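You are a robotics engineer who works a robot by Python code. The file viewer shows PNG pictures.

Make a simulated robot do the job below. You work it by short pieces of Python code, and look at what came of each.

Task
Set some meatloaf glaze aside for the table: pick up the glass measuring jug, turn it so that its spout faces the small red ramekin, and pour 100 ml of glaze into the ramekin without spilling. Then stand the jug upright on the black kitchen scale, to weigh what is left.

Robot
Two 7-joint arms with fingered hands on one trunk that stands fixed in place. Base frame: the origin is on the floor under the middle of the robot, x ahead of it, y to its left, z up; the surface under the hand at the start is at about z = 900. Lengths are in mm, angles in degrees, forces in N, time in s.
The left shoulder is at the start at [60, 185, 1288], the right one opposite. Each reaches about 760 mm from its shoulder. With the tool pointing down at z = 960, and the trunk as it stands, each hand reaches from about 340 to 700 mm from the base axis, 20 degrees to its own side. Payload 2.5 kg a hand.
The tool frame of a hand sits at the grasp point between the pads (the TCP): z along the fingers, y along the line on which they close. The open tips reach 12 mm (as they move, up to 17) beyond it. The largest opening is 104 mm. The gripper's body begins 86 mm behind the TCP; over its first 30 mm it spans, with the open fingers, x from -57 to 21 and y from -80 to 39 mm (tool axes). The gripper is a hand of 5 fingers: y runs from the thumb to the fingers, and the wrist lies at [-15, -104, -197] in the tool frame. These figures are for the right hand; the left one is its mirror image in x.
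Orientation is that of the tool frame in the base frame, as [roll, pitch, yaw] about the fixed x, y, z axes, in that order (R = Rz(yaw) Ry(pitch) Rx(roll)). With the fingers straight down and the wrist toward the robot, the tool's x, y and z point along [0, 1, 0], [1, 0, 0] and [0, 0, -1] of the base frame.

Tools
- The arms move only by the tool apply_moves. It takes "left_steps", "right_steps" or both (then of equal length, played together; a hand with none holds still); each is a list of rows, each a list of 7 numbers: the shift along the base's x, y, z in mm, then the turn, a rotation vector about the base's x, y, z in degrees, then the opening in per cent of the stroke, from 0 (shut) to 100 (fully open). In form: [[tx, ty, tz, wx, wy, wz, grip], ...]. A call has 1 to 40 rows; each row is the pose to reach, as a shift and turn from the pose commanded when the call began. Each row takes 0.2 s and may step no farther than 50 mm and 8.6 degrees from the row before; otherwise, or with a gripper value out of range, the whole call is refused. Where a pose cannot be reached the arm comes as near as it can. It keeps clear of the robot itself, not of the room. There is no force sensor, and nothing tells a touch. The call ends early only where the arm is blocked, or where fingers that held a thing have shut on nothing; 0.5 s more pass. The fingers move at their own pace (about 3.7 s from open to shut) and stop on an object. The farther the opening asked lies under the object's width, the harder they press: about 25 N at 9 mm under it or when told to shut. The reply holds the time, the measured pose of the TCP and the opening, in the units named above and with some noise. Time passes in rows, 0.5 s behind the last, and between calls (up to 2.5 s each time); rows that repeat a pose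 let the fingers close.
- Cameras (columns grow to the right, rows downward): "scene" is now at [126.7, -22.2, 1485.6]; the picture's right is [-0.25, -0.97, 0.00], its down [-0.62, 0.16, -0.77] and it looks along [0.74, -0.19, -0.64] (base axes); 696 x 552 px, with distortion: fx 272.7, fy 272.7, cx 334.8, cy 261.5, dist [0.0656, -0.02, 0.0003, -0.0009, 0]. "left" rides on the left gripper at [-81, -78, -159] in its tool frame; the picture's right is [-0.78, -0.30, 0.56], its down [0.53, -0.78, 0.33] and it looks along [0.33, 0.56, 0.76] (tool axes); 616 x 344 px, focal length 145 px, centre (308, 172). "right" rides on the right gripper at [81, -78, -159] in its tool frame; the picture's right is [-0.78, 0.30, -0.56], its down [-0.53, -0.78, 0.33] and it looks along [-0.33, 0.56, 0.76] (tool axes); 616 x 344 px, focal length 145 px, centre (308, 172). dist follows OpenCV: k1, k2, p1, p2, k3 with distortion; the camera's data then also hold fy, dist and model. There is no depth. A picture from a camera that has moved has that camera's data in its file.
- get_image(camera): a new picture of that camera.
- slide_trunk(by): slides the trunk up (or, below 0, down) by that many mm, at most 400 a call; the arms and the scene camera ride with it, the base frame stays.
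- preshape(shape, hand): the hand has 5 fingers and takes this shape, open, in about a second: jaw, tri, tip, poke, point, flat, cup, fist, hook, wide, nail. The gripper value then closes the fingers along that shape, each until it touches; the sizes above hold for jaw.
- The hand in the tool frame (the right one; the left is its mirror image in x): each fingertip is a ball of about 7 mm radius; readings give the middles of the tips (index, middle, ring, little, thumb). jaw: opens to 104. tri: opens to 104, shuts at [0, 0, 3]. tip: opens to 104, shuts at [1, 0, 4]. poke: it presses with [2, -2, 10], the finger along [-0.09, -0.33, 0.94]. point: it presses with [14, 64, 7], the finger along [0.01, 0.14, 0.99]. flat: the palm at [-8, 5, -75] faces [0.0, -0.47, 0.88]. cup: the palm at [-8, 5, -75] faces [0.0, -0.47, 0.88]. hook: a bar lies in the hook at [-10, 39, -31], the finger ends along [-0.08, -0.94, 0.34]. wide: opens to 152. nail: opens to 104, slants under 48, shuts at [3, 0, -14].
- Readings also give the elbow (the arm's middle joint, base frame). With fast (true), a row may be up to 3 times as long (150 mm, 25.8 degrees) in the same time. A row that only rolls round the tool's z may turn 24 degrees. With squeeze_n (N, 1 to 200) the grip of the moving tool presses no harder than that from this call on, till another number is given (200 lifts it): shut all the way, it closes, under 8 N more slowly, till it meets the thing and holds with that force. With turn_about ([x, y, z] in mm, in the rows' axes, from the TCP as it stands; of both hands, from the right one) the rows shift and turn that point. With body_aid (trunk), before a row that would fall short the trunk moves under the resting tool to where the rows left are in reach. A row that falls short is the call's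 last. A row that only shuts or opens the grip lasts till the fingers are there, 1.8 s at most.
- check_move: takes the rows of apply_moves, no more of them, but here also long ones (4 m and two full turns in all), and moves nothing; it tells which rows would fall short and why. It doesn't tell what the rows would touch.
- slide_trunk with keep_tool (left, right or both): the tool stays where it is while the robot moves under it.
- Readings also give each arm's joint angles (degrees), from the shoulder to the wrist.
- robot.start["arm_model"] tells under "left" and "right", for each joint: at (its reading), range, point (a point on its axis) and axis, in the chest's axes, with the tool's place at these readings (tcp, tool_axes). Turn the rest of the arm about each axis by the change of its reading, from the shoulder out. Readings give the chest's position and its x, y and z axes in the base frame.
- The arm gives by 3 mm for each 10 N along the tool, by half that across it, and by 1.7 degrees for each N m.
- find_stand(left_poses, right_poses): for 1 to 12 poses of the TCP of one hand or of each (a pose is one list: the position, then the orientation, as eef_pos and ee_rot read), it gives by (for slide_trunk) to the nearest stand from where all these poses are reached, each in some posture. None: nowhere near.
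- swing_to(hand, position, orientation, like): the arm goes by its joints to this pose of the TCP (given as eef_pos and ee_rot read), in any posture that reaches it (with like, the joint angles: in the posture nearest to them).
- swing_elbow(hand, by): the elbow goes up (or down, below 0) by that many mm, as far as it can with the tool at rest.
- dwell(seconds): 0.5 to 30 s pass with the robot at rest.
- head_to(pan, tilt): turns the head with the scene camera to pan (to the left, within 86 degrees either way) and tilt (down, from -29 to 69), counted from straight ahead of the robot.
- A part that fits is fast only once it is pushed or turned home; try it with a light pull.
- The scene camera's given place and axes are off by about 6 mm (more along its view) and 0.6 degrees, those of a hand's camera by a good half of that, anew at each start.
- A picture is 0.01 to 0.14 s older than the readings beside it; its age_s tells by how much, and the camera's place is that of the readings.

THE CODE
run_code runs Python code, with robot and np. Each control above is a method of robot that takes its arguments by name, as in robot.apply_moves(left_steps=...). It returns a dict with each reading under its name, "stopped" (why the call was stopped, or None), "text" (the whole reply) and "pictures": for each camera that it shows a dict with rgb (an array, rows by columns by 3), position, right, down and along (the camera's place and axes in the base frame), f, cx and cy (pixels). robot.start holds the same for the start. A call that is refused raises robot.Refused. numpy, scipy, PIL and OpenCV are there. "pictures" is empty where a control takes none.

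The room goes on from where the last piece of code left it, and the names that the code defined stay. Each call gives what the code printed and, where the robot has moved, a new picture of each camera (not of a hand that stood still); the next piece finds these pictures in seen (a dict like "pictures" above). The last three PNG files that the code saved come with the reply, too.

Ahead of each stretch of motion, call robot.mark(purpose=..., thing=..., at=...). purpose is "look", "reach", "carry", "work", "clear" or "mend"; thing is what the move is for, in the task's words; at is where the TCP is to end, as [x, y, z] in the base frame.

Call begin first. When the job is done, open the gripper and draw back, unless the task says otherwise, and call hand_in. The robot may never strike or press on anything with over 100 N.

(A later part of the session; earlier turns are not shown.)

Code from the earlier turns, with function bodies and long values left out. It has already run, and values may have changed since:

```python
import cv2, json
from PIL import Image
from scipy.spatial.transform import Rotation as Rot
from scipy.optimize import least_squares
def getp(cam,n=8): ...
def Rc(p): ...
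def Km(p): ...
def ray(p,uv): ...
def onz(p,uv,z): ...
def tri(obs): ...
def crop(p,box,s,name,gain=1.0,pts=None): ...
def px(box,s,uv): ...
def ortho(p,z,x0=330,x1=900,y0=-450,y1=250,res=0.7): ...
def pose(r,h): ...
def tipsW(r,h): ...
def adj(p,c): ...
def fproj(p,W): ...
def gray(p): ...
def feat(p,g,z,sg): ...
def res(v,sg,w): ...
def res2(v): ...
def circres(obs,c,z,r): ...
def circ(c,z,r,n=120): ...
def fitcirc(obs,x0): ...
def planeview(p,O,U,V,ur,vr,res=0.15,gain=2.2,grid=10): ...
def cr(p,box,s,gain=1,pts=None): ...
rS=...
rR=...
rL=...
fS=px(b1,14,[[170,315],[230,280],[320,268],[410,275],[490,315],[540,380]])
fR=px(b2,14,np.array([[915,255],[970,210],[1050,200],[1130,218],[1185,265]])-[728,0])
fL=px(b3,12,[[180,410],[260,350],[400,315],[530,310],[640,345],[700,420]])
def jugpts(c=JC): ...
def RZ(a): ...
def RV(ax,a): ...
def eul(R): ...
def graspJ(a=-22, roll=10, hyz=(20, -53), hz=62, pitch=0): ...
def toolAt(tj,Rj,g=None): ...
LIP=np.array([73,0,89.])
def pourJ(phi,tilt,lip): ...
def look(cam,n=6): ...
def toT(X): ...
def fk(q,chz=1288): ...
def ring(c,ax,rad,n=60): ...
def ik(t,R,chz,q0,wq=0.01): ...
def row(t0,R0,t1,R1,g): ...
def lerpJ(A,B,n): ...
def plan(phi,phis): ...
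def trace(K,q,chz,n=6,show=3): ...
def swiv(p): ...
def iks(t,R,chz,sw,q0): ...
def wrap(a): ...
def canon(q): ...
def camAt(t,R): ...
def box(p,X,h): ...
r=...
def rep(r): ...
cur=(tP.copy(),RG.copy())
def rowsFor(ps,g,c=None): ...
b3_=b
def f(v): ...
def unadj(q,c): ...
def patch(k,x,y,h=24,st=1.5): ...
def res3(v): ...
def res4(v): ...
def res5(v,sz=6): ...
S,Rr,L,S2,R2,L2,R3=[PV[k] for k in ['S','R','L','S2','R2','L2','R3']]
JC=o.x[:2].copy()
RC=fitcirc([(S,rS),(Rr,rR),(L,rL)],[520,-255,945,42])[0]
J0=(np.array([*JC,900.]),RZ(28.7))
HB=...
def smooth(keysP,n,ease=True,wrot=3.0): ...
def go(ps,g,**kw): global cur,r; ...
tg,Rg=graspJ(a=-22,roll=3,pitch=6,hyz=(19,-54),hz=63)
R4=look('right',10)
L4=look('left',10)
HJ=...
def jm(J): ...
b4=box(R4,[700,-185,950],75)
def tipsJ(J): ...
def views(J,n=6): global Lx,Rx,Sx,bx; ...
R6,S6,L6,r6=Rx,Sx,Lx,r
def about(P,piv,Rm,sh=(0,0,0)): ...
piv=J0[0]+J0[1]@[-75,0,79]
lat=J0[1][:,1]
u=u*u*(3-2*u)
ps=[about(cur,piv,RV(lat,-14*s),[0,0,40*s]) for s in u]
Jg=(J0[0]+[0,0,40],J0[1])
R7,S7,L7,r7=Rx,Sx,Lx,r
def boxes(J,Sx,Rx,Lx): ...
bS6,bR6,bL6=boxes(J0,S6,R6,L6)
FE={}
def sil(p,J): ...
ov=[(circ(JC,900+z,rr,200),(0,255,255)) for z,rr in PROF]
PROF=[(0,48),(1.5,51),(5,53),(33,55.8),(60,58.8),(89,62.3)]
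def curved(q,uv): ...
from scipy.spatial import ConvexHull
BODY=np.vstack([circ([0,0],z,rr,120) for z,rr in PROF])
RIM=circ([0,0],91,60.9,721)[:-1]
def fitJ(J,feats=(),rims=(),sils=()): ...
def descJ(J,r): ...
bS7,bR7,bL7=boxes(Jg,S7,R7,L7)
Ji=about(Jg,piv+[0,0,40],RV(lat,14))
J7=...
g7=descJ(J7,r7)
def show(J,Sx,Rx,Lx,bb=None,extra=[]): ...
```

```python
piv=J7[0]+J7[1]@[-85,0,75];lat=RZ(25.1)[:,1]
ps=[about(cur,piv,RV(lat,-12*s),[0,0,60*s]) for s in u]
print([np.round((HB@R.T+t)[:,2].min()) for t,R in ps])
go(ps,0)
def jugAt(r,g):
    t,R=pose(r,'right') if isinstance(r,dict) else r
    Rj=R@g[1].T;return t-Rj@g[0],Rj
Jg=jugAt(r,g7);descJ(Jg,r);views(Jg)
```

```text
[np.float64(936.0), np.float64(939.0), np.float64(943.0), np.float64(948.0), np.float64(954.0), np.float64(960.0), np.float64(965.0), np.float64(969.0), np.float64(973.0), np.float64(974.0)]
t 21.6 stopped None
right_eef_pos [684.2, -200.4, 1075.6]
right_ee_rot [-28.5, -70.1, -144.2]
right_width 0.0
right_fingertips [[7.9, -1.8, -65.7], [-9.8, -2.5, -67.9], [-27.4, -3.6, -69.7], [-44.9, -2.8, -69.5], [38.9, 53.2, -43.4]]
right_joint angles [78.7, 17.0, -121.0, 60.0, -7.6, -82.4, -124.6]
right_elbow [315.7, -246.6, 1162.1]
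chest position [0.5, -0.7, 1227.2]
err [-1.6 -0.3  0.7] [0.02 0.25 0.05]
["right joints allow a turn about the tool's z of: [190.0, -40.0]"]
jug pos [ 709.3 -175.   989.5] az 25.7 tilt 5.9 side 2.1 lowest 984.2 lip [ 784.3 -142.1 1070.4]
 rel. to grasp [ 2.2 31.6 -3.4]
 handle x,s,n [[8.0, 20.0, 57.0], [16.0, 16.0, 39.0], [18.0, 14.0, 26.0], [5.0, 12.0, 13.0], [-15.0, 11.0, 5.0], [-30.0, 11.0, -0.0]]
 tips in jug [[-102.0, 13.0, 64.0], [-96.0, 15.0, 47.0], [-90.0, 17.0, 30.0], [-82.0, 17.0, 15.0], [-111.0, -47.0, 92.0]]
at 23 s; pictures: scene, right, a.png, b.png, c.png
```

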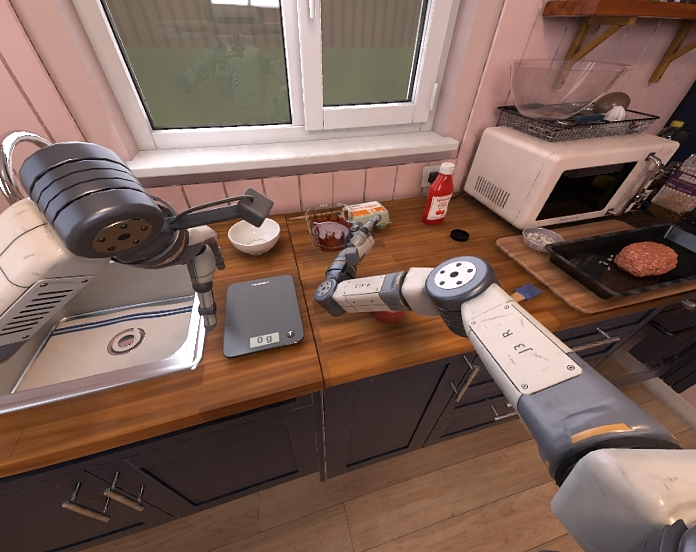

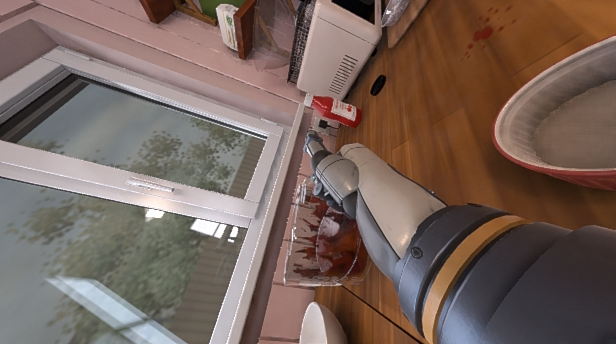

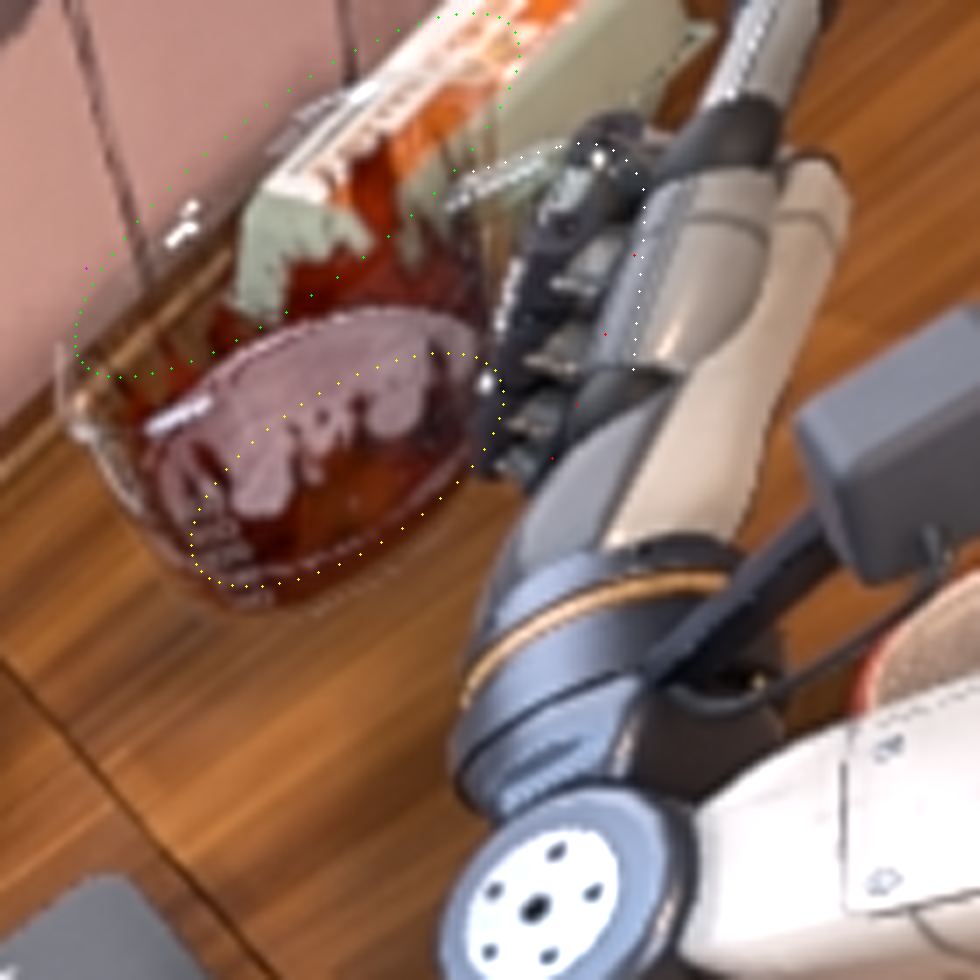

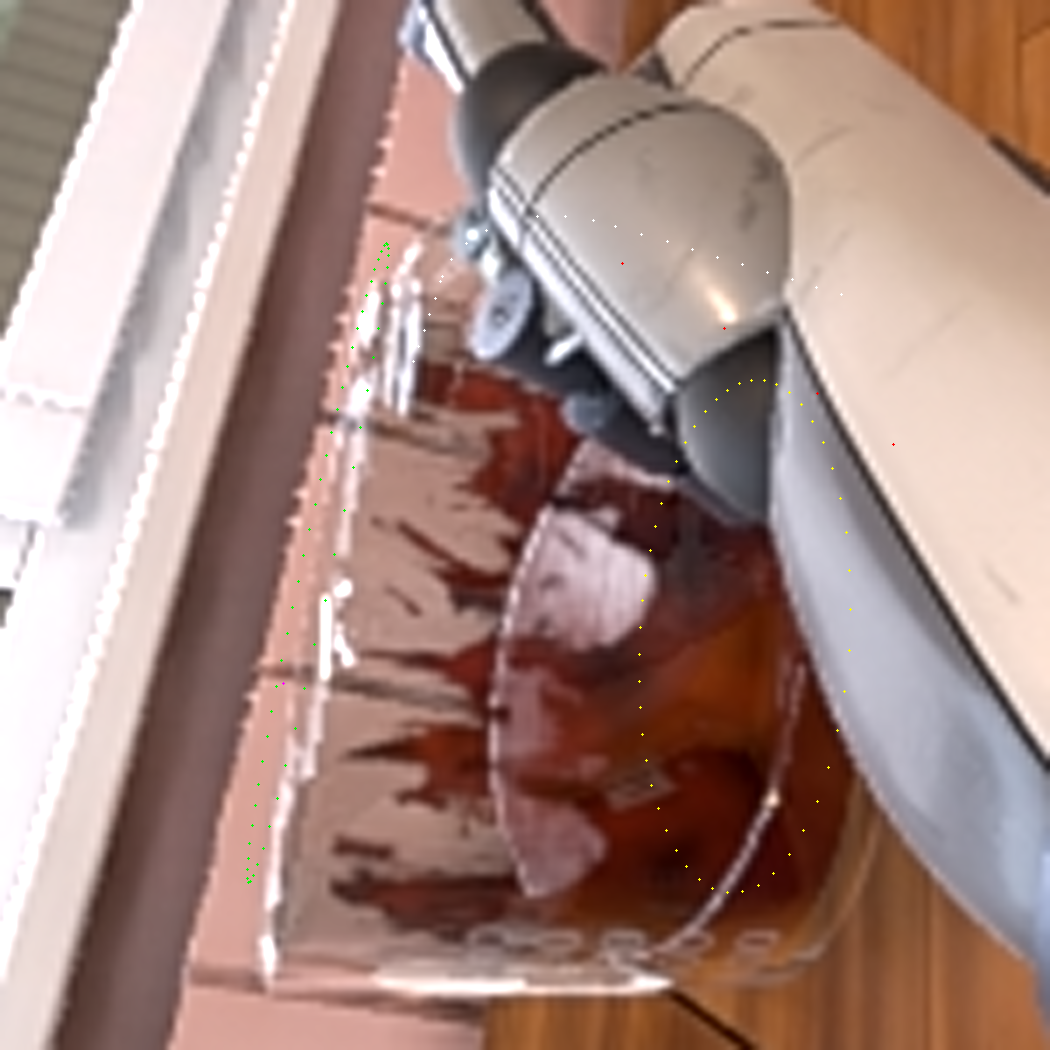

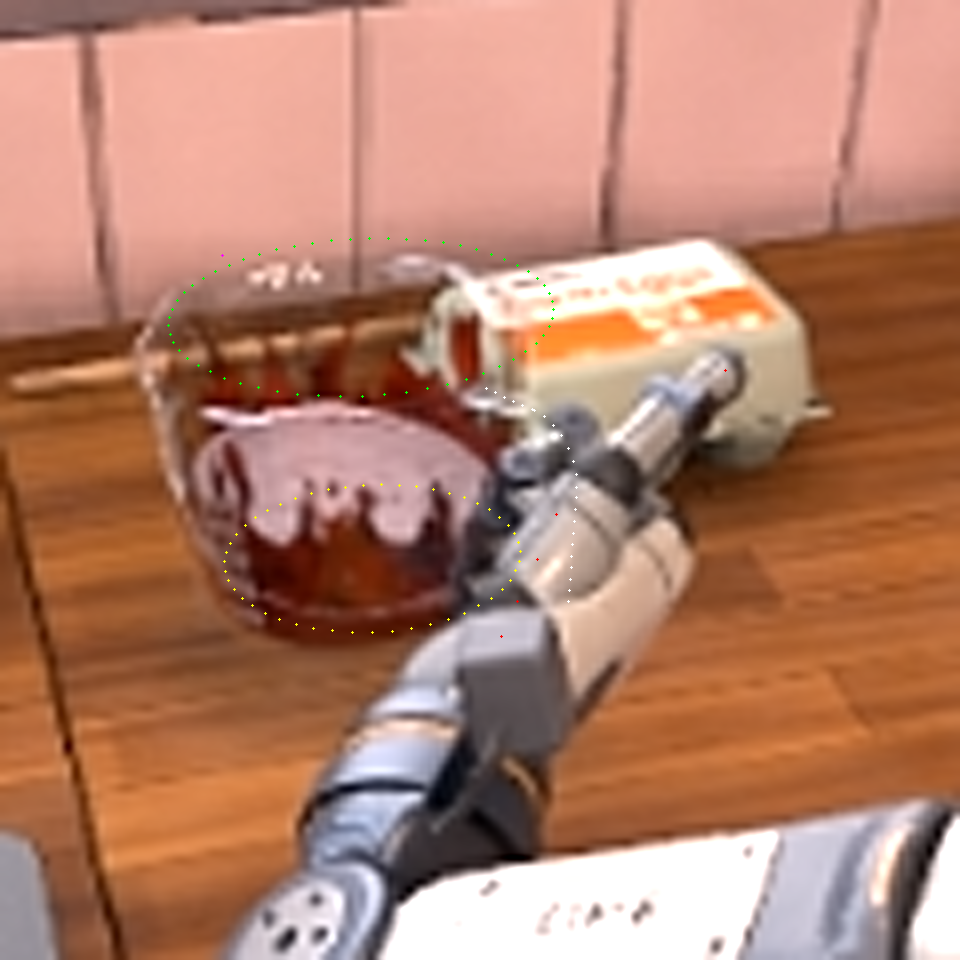

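```python
R8,S8,L8,r8=Rx,Sx,Lx,r
bS8,bR8,bL8=boxes(Jg,S8,R8,L8)
J8=fitJ(Jg,[(R8,n,px(bR8,7,a)) for n,a in [('F1',(368,655)),('F2',(345,757)),('F3',(400,522)),('F6',(335,885))]]+[(L8,'F5',px(bL8,7,(445,208))),(S8,'F3',px(bS8,8,(355,322)))],
 [(R8,px(bR8,7,[(372,300),(357,420),(330,620),(300,770),(270,950)])),(L8,px(bL8,7,[(320,105),(185,228),(65,360),(75,420),(180,412)])),(S8,px(bS8,8,[(147,370),(165,310),(300,272),(410,265),(235,418)]))],
 [(R8,px(bR8,7,[(875,850),(850,915),(810,965),(740,988),(600,995),(450,995)])),(L8,px(bL8,7,[(120,510),(180,585),(260,630),(350,608),(440,540)])),(S8,px(bS8,8,[(175,490),(215,590),(270,642),(350,660)]))])
g8=descJ(J8,r8)
show(J8,S8,R8,L8,(bS8,bR8,bL8))
```

```text
rms 0.89 sd [1.4 0.5 0.7 0.6 0.6 1. ]
jug pos [ 699.2 -167.3  988.3] az 29.3 tilt 8.9 side 1.1 lowest 980.7 lip [ 774.9 -126.5 1064.8]
 rel. to grasp [ 1.8 34.7  0.4]
 handle x,s,n [[9.0, 10.0, 58.0], [18.0, 7.0, 41.0], [21.0, 6.0, 28.0], [8.0, 5.0, 14.0], [-11.0, 4.0, 5.0], [-26.0, 4.0, -2.0]]
 tips in jug [[-99.0, 6.0, 61.0], [-93.0, 8.0, 44.0], [-85.0, 10.0, 28.0], [-77.0, 10.0, 13.0], [-114.0, -54.0, 87.0]]
at 23 s; pictures: a.png, b.png, c.png
```

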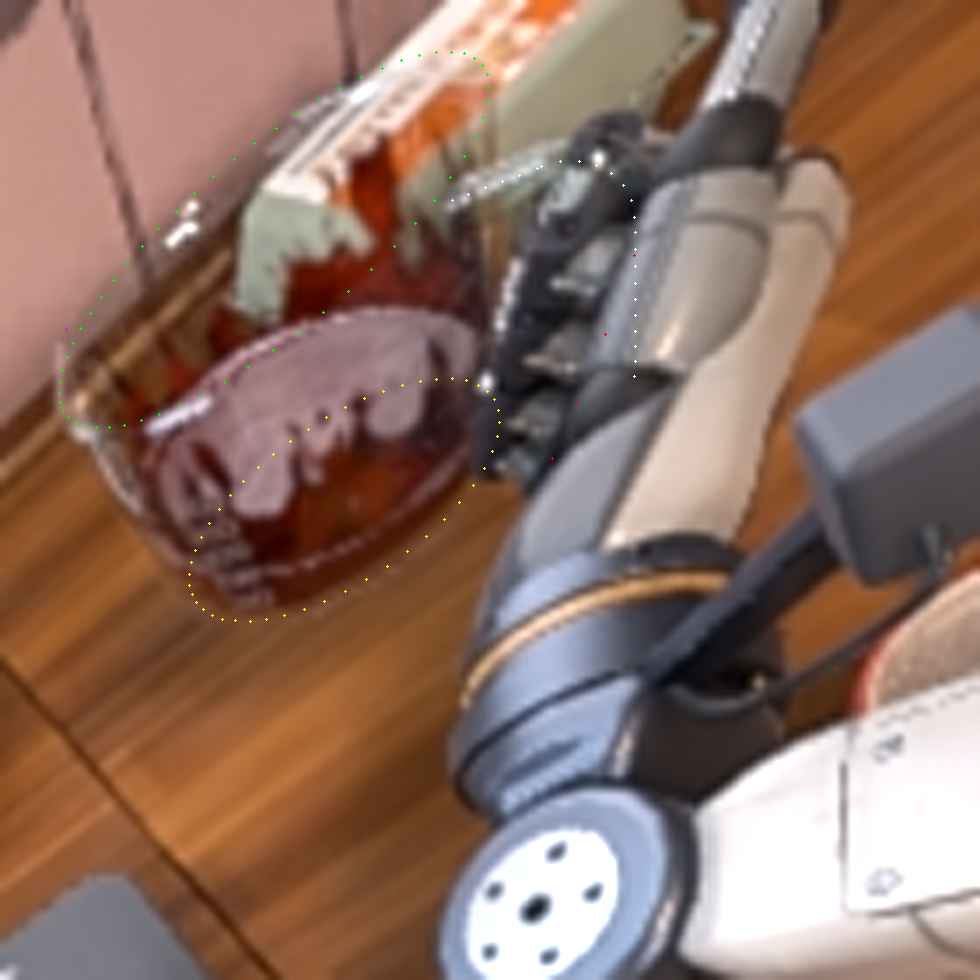

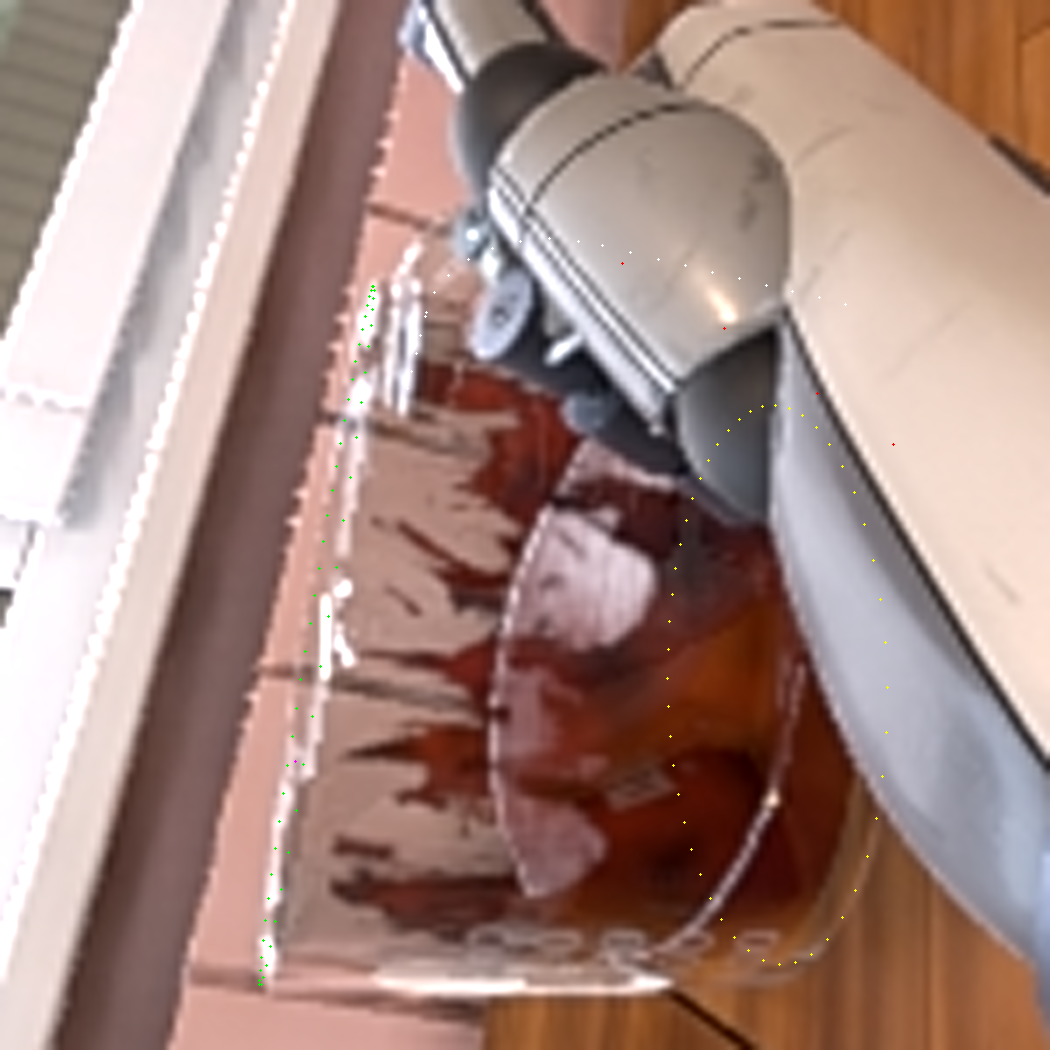

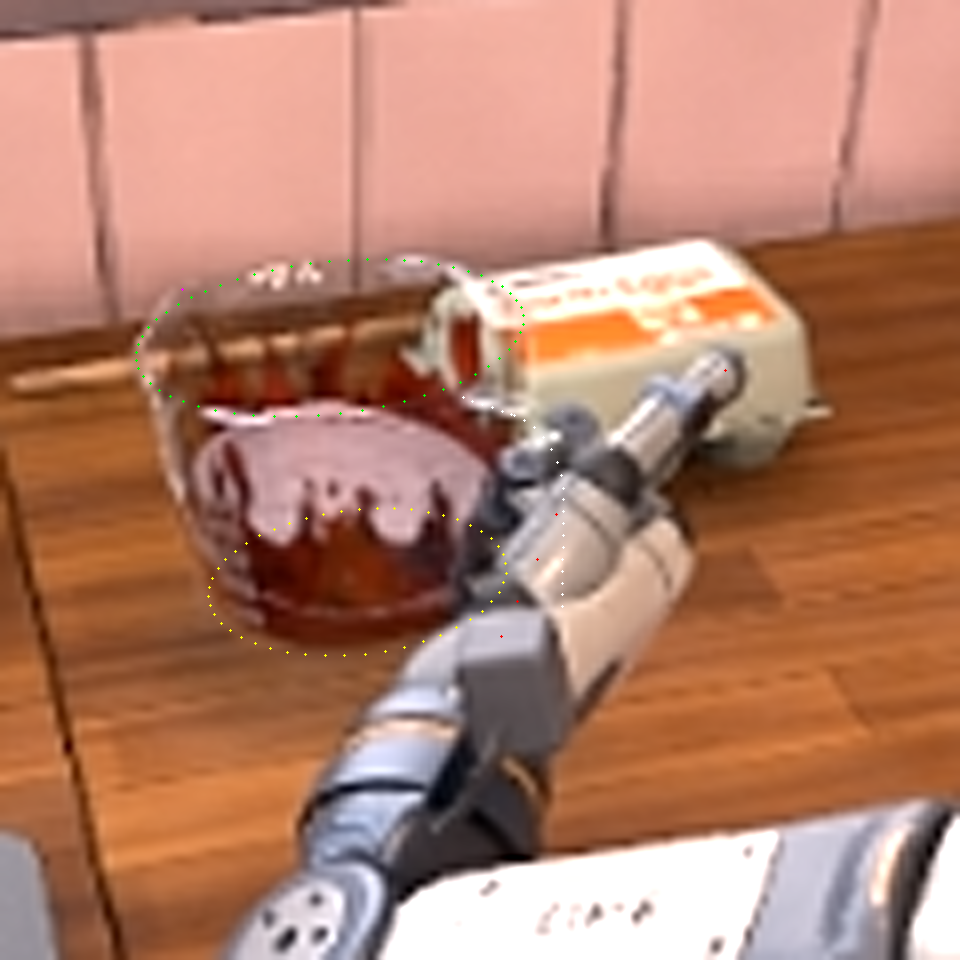

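```python
def unwrap(p,J,rf,a0,a1,z0=0,z1=95,res=.15,gain=2.2,r0=55):
    aa=np.radians(np.arange(a0,a1,np.degrees(res/r0)));zz=np.arange(z1,z0,-res)
    A,Z=np.meshgrid(aa,zz);rr=rf(Z)
    W=np.c_[(rr*np.cos(A)).ravel(),(rr*np.sin(A)).ravel(),Z.ravel()]@J[1].T+J[0]
    uv=fproj(p,W).astype(np.float32)
    a=cv2.remap(p['f64'].astype(np.float32),uv[:,0].reshape(A.shape),uv[:,1].reshape(A.shape),cv2.INTER_CUBIC)
    m=np.median(a,(0,1));a=np.clip((a-m)*gain+m*1.2,0,255).astype(np.uint8).copy()
    for z in range(int(np.ceil(z0/5)*5),int(z1),5):
        y=int((z1-z)/res);cv2.putText(a,str(z),(0,y+4),0,.4,(255,255,255))
        for x in range(25,a.shape[1],60): cv2.circle(a,(x,y),1,(0,255,255),-1)
    return a
ro=lambda z:np.interp(z,*np.array(PROF).T)
Image.fromarray(np.hstack([unwrap(p,J,ro,90,150) for p,J in [(R6,J0),(R4,J0),(L4,J0),(R7,J7)]])).save('a.png')
bq=(410,50,616,220)
crop(R4,bq,6,'b.png',1.3)
bq2=(430,10,616,200)
crop(R7,bq2,6,'c.png',1.3)
```

```text
at 23 s; pictures: a.png, b.png, c.png
```

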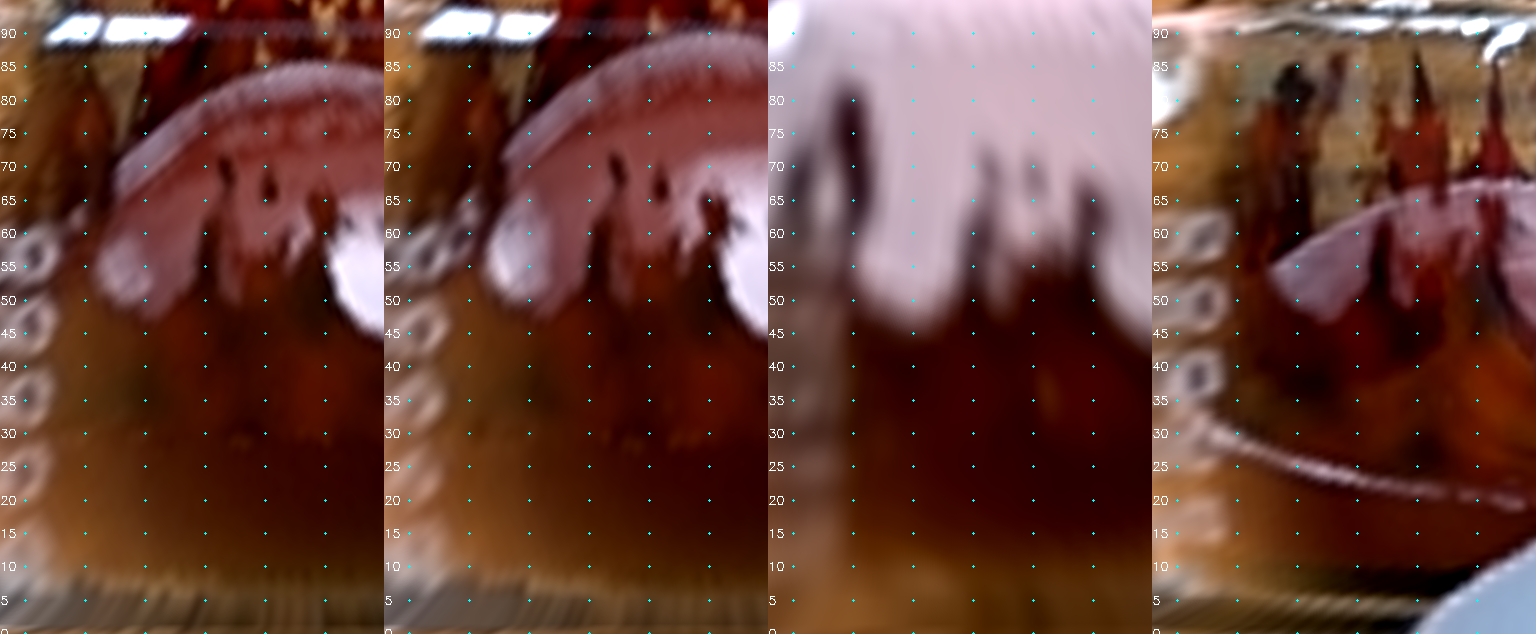

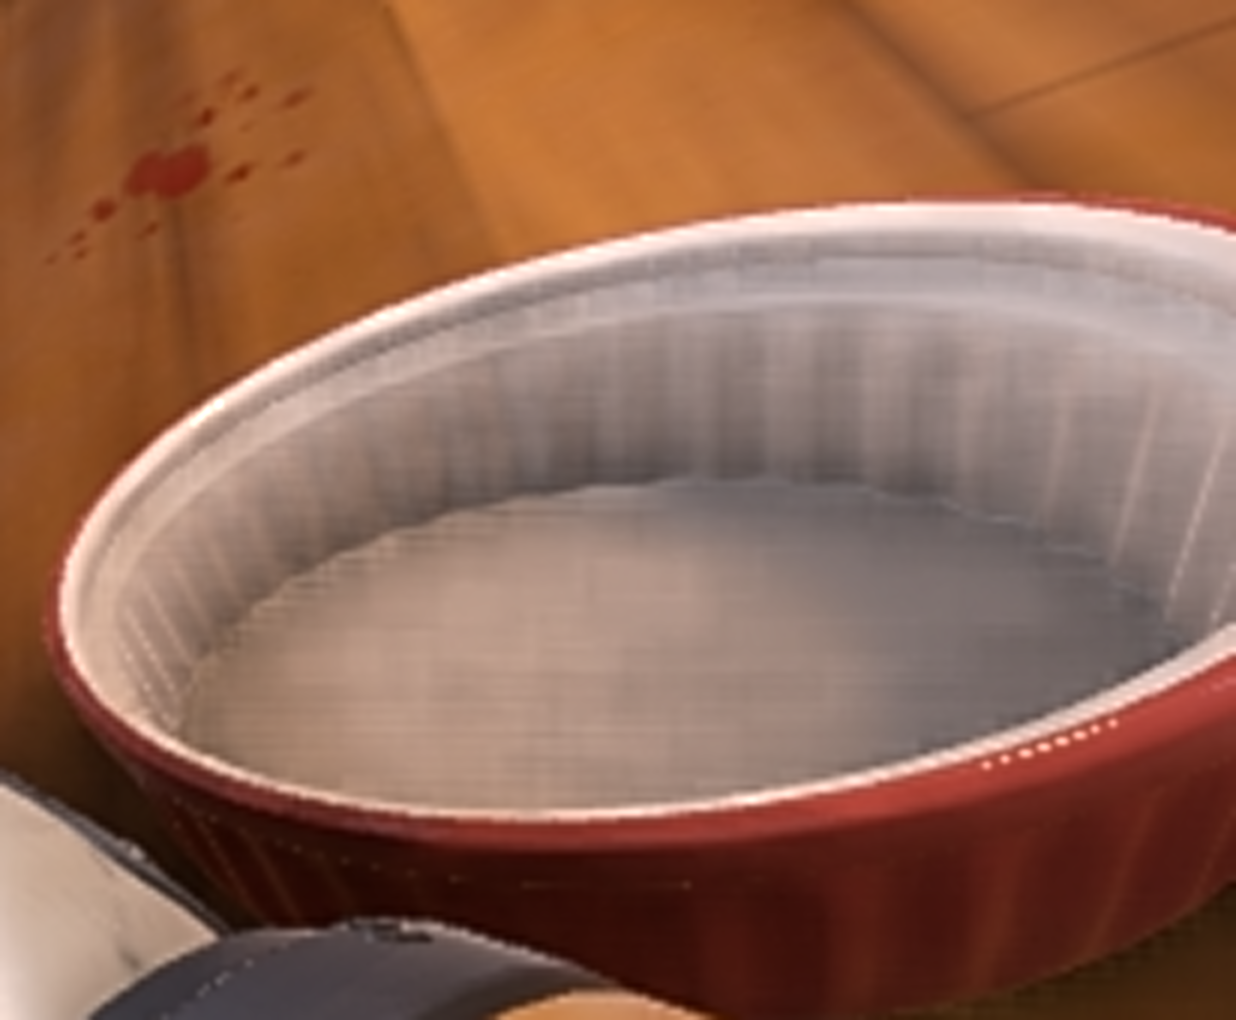

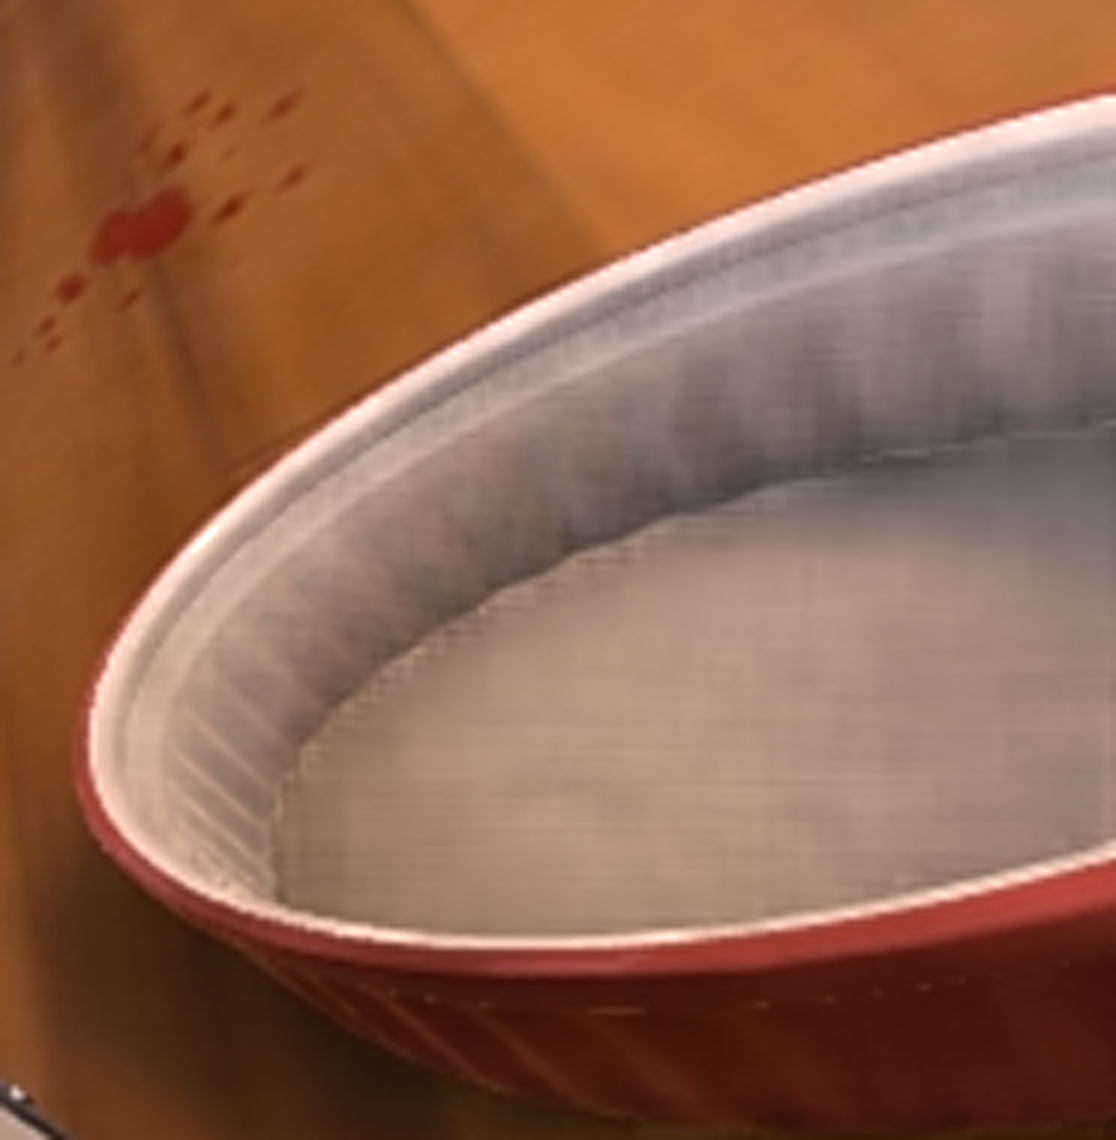

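```python
rr4=px(bq,6,[(58,610),(85,515),(160,430),(300,342),(500,265),(700,222),(900,203),(1100,208),(1220,228),(75,675),(150,745),(300,803),(500,825),(700,817),(900,785),(1100,720),(1220,662)])
ff4=px(bq,6,[(185,705),(240,615),(330,560),(450,515),(600,487),(760,478),(900,495),(1030,530),(1150,600)])
rr7=px(bq2,6,[(88,740),(115,635),(220,505),(400,375),(600,265),(800,183),(1000,118),(1100,95),(125,840),(250,915),(450,950),(700,945),(900,915),(1100,868)])
ff7=px(bq2,6,[(275,860),(300,750),(400,655),(520,580),(660,520),(800,480),(950,447),(1090,422)])
for nm,p,a,b_ in [('R4',R4,rr4,ff4),('R7',R7,rr7,ff7)]:
    o=least_squares(lambda v:np.r_[circres([(p,a)],v[:2],946.8,v[2]),circres([(p,b_)],v[:2],v[3],v[4])],[517,-258,42,908,36],diff_step=1e-4);print(nm,o.x,np.std(o.fun))
o=least_squares(lambda v:np.r_[circres([(R4,rr4),(R7,rr7)],v[:2],v[5],v[2]),circres([(R4,ff4),(R7,ff7),(S,fS),(Rr,fR),(L,fL)],v[:2],v[3],v[4]),circres([(S,rS),(Rr,rR),(L,rL)],v[:2],v[5],v[6])],[517,-258,42,908,36,946,41],diff_step=1e-4);print(o.x,np.std(o.fun))
# jug volume model
def jugvol(tilt,r0=44.8,r1=56.5,zf=6,lip=(71,89),head=0):
    zs=np.linspace(zf,90,170);rr=r0+(r1-r0)*(zs-zf)/(90-zf);th=np.radians(tilt)
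    x0=lip[0]-((lip[1]-zs)*np.cos(th)+head)/np.sin(th);q=np.clip(x0/rr,-1,1)
    return np.trapezoid(rr**2*(np.arccos(q)-q*np.sqrt(1-q*q)),zs)/1000
for a in range(48,80,3): print(a,round(jugvol(a)),round(jugvol(a,lip=(57,90))))
print('V0',np.pi*46.7**2*27/1000)
Image.fromarray(np.hstack([unwrap(p,J,ro,60,120,res=.12) for p,J in [(R6,J0),(R7,J7),(R8,J8)]])).save('a.png')
print(Rx['position'])
for phi in (60,65,70,75,80,85):
    d=RZ(phi)[:2,0];l=RC[:2]-12*d
    K=[jugAt(cur,g8),pourJ(phi,15,[*(l-15*d),1050]),pourJ(phi,45,[*l,1005]),pourJ(phi,80,[*l,968]),pourJ(phi,45,[*l,1005]),pourJ(phi,15,[*l,1055]),(np.array([595,36,985.]),RZ(phi)@RV([0,1,0],12)),(np.array([595,36,930.]),RZ(phi)@RV([0,1,0],12))]
    ps=[]
    for i in range(len(K)-1): ps+=[toolAt(*J,g8) for J in lerpJ(K[i],K[i+1],3)]
    cc=robot.check_move(right_steps=rowsFor(ps,0));print(phi,cc['text'].split('\n')[0][:150],[int((HB@R.T+t)[:,2].min()) for t,R in ps[2::3]])
```

```text
R4 [ 515.46109369 -258.31075978   42.64916748  908.46731258   38.00606245] 0.5726677349314102
R7 [ 517.48344955 -257.35917653   42.28518069  909.85279262   36.71216894] 0.5594324635413511
[ 516.12402415 -257.30754883   42.44728301  908.02854993   38.74817702  947.39673025   41.52832217] 0.8691689039500113
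48 98 185
51 75 156
54 55 131
57 38 107
60 25 87
63 14 68
66 6 51
69 2 37
72 0 24
75 0 14
78 0 5
V0 184.98963606176102
[ 501.55174687 -154.37712552 1114.04143155]
60 every row is in reach [983, 1044, 1097, 1044, 988, 977, 922]
65 every row is in reach [983, 1044, 1097, 1044, 988, 977, 922]
70 every row is in reach [983, 1044, 1097, 1044, 988, 977, 922]
75 every row is in reach [983, 1044, 1097, 1044, 988, 977, 922]
80 right hand would fall short: row 8, 9, 10, 11 (row 8: joint 3, 5 at its end (1 is at the shoulder); short by 14.0 mm and 9.0 degrees; another posture  [983, 1044, 1097, 1044, 988, 977, 922]
85 right hand would fall short: row 8, 9, 10, 11 (row 8: joint 3, 5 at its end (1 is at the shoulder); short by 12.0 mm and 7.0 degrees; another posture  [983, 1044, 1097, 1044, 988, 977, 922]
at 23 s; pictures: scene, a.png
```

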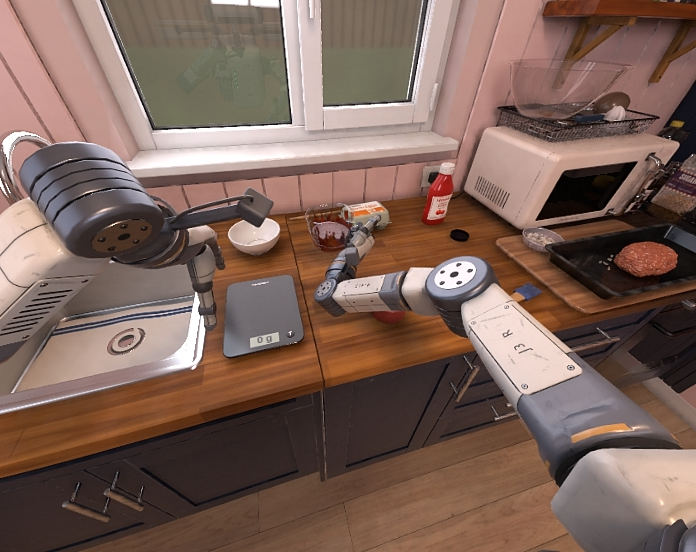

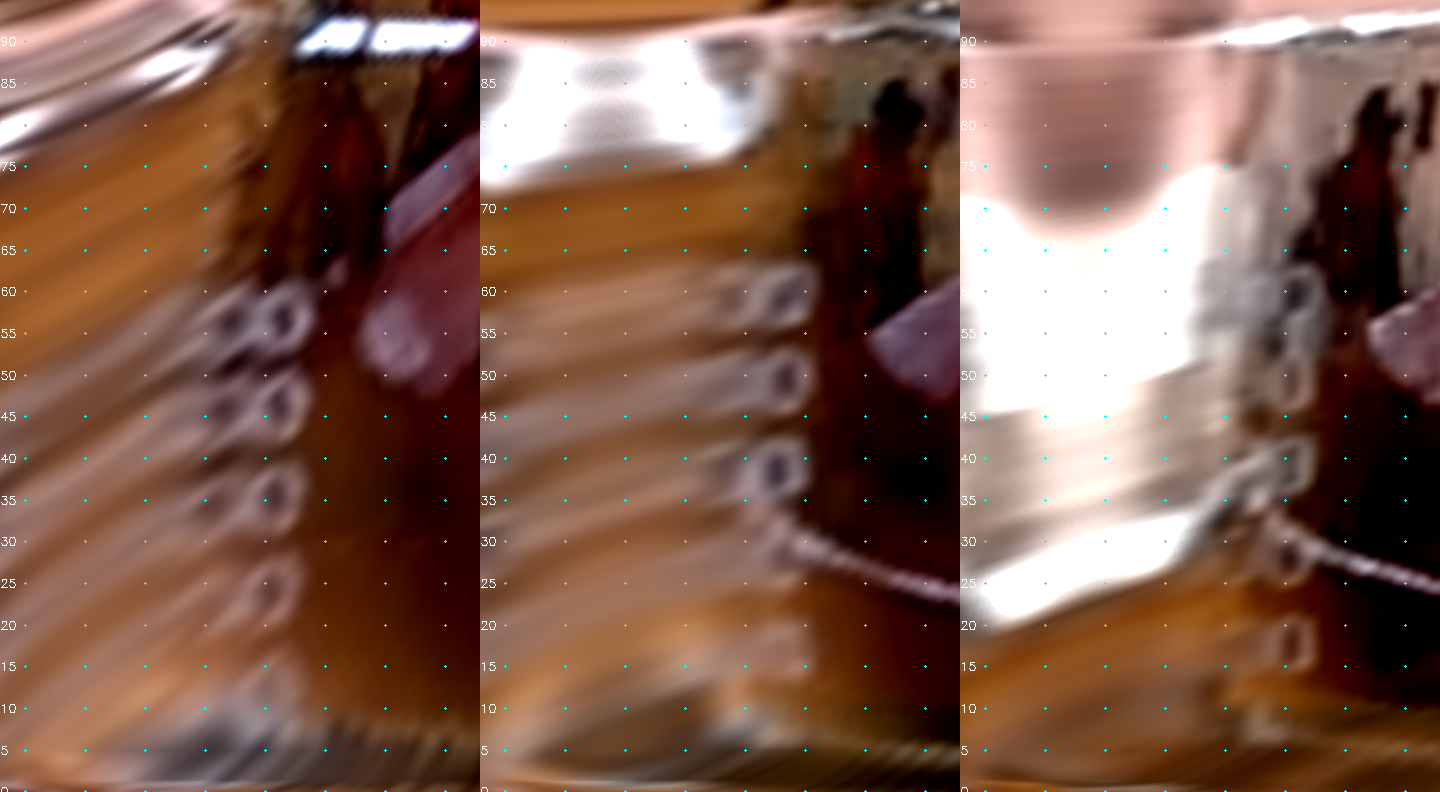

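```python
RC=np.array([516.6,-258.0,947.0,42.3])
DENSE=np.vstack([circ([0,0],z,ro(z),90) for z in np.arange(0,90,3.)]+[circ([0,0],0,rr,60) for rr in (10,20,30,40)]+[np.array([[ro(z)+13*max(0,(z-60)/29)**1.5,0,z] for z in np.arange(60,89.1,1)])])
def clear(J):
    W=DENSE@J[1].T+J[0];dr=np.maximum(np.linalg.norm(W[:,:2]-RC[:2],axis=1)-44.5,0);dz=np.maximum(W[:,2]-948,0)
    return round(np.hypot(dr,dz).min()),round(W[:,2].min()-900)
PHI=72;d=RZ(PHI)[:2,0]
for a,z in [(25,1005),(30,995),(35,988),(40,983),(50,975),(55,972)]: print(a,z,clear(pourJ(PHI,a,[*(RC[:2]-12*d),z])),round(jugvol(a,50,58,5)),round(jugvol(a,50,58,5,(58,90))))
Jc=jugAt(cur,g8)
K=[Jc,(np.array([600,-290,992.]),RZ(52)@RV([0,1,0],10)),pourJ(PHI-2,16,[*(RC[:2]-28*d+[8,0]),1045]),pourJ(PHI,25,[*(RC[:2]-18*d),1008])]
Js=smooth(K,32);ps=[toolAt(*J,g8) for J in Js]
print([clear(J)[0] for J in Js]);print([int((HB@R.T+t)[:,2].min()) for t,R in ps])
cc=robot.check_move(right_steps=rowsFor(ps,0));print(cc['text'].split('\n')[0])
cc2=robot.check_move(right_steps=rowsFor(ps+[toolAt(*pourJ(PHI,a,[*(RC[:2]-12*d),z]),g8) for a,z in [(35,990),(45,982),(55,975),(65,972)]],0));print(cc2['text'].split('\n')[0])
if 'every row' in cc2['text'] and min(clear(J)[0] for J in Js)>=12:
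    robot.mark(purpose='carry',thing='glass measuring jug',at=[float(x) for x in np.round(ps[-1][0])])
    go(ps,0);Jg=jugAt(r,g8);descJ(Jg,r);views(Jg)
```

```text
25 1005 (13, 35) 445 512
30 995 (13, 30) 374 453
35 988 (13, 29) 298 390
40 983 (14, 31) 224 322
50 975 (15, 36) 112 200
55 972 (16, 40) 72 152
[121, 119, 115, 111, 105, 99, 92, 85, 78, 71, 63, 57, 52, 48, 45, 42, 39, 36, 34, 32, 30, 30, 31, 32, 33, 32, 29, 26, 24, 21, 20, 19]
[973, 973, 974, 974, 975, 975, 976, 976, 977, 977, 977, 978, 978, 978, 978, 979, 979, 979, 980, 980, 980, 980, 981, 981, 982, 982, 983, 984, 984, 984, 985, 985]
every row is in reach
every row is in reach
t 29.7 stopped None
right_eef_pos [495.4, -384.6, 1050.8]
right_ee_rot [-42.5, -86.1, -87.2]
right_width 0.0
right_fingertips [[7.9, -1.8, -65.7], [-9.8, -2.5, -67.9], [-27.4, -3.6, -69.7], [-44.9, -2.8, -69.5], [38.9, 53.2, -43.4]]
right_joint angles [81.3, 84.4, -125.1, 86.4, -104.4, -45.8, -74.1]
right_elbow [98.1, -451.1, 1206.8]
chest position [-0.8, -0.6, 1228.4]
err [-1.4 -0.9  0.2] [-0.02  0.16  0.27]
["right joints allow a turn about the tool's z of: [20.0, -70.0]"]
jug pos [ 477.3 -374.9  958.4] az 72.3 tilt 25.1 side 0.2 lowest 938.1 lip [ 509.1 -276.  1008.1]
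 rel. to grasp [ 1.8 34.7  0.4]
 handle x,s,n [[9.0, 10.0, 58.0], [18.0, 7.0, 41.0], [21.0, 6.0, 28.0], [8.0, 5.0, 14.0], [-11.0, 4.0, 5.0], [-26.0, 4.0, -2.0]]
 tips in jug [[-99.0, 6.0, 61.0], [-93.0, 8.0, 44.0], [-85.0, 10.0, 28.0], [-77.0, 10.0, 13.0], [-114.0, -54.0, 87.0]]
at 31 s; pictures: scene, right, a.png, b.png, c.png
```

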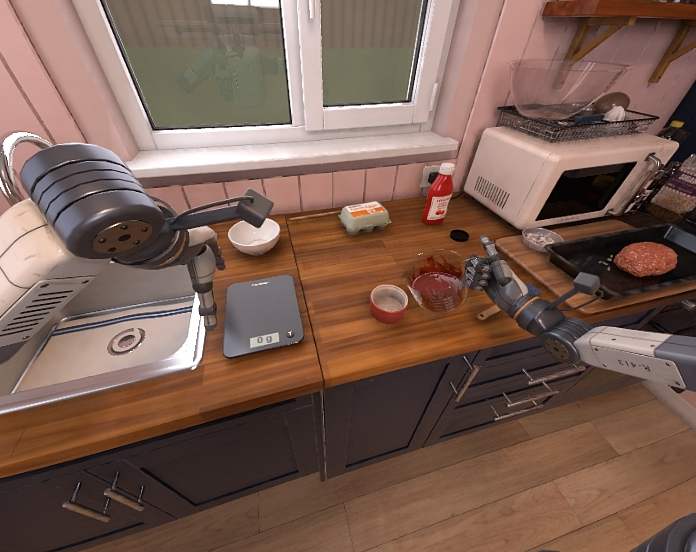

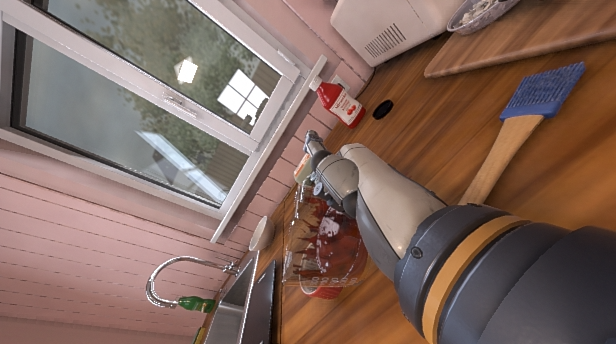

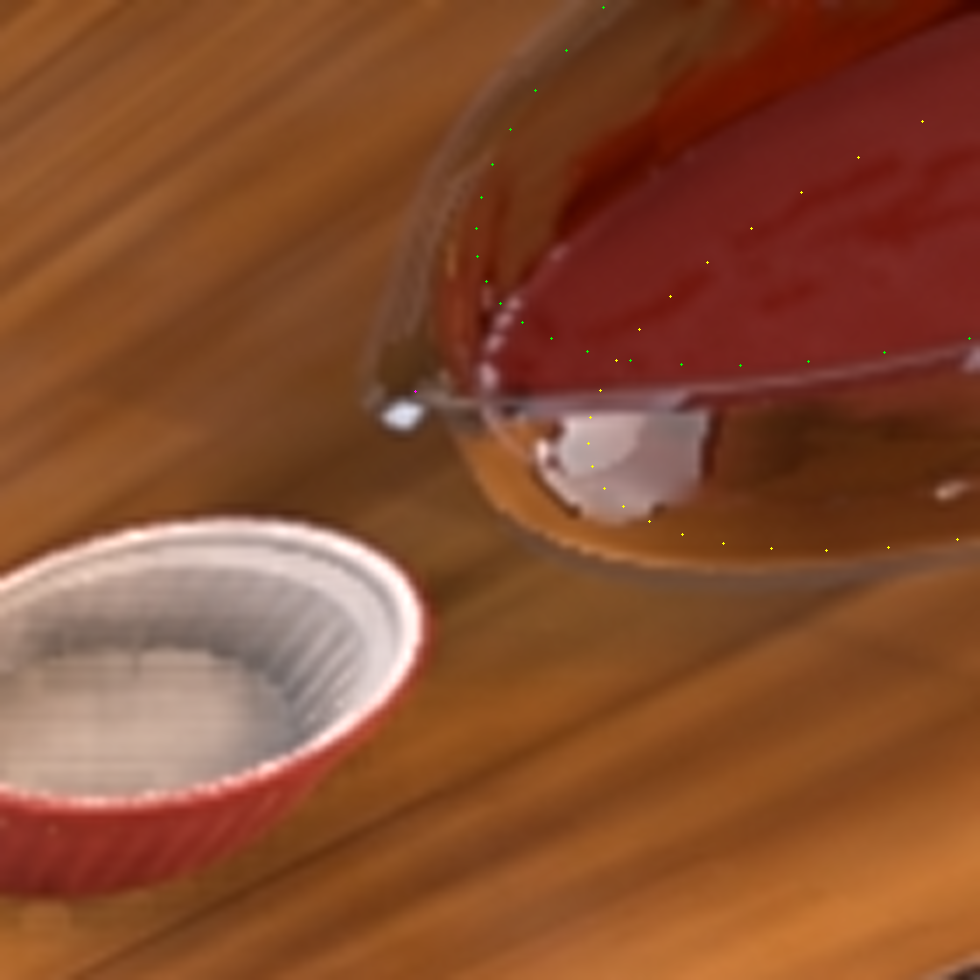

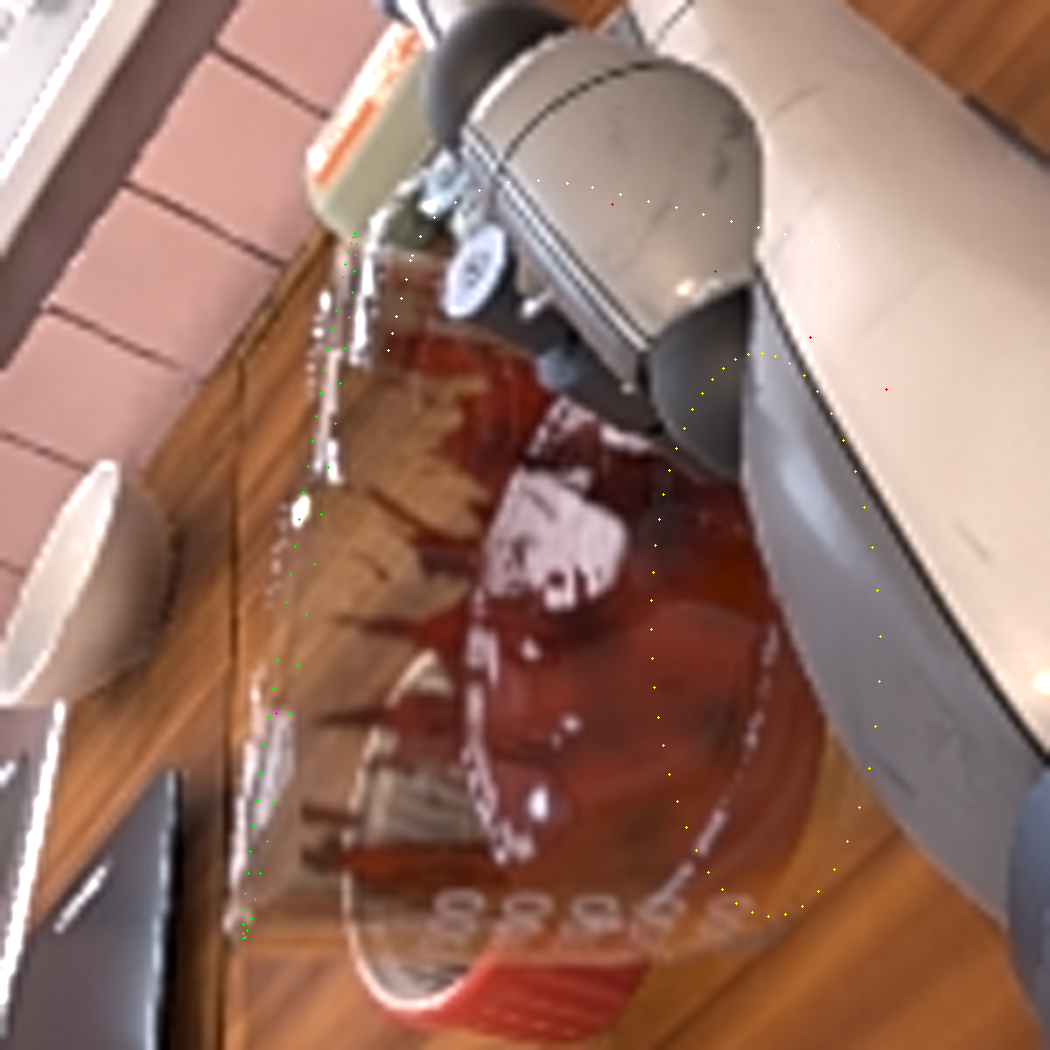

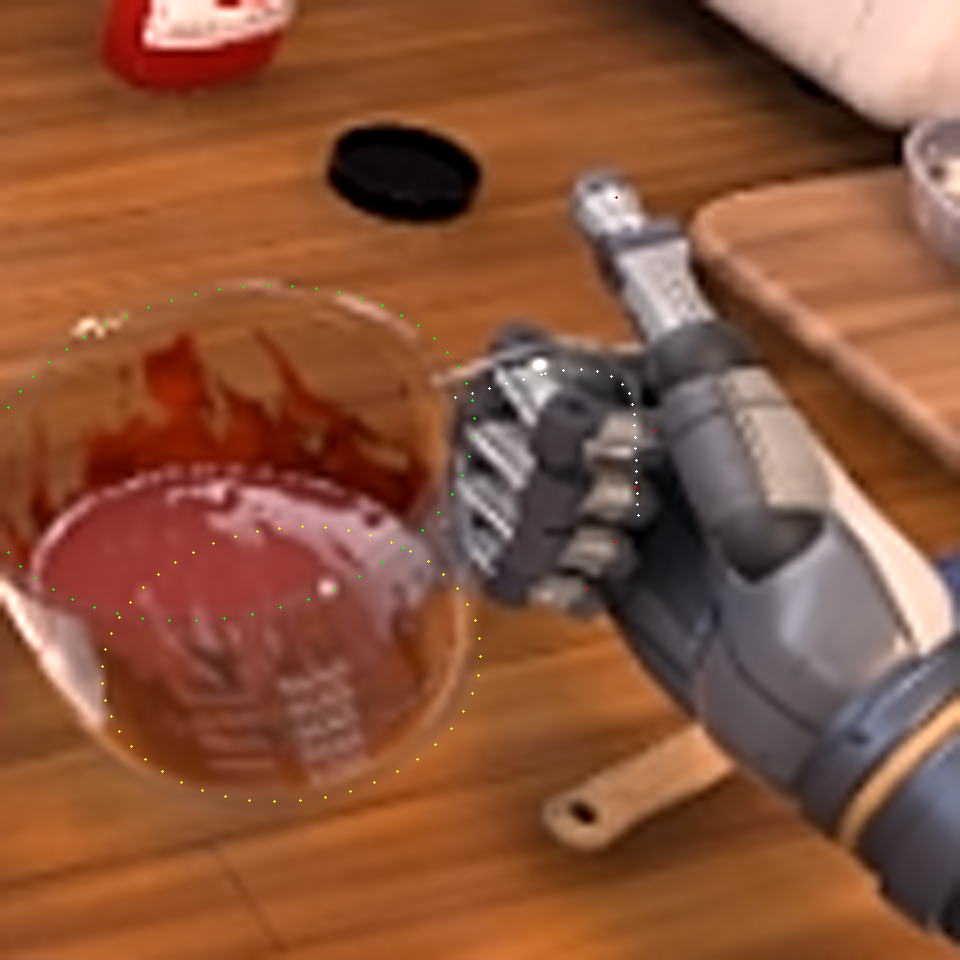

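```python
R9,S9,L9,r9=look('right',10),look('scene',10),look('left',10),r
bR9=bx
PS=(362,235,492,330);PL=(450,0,616,135)
crop(S9,PS,9,'a.png',1.5);crop(L9,PL,7,'b.png',1.5)
```

```text
at 32 s; pictures: a.png, b.png
```

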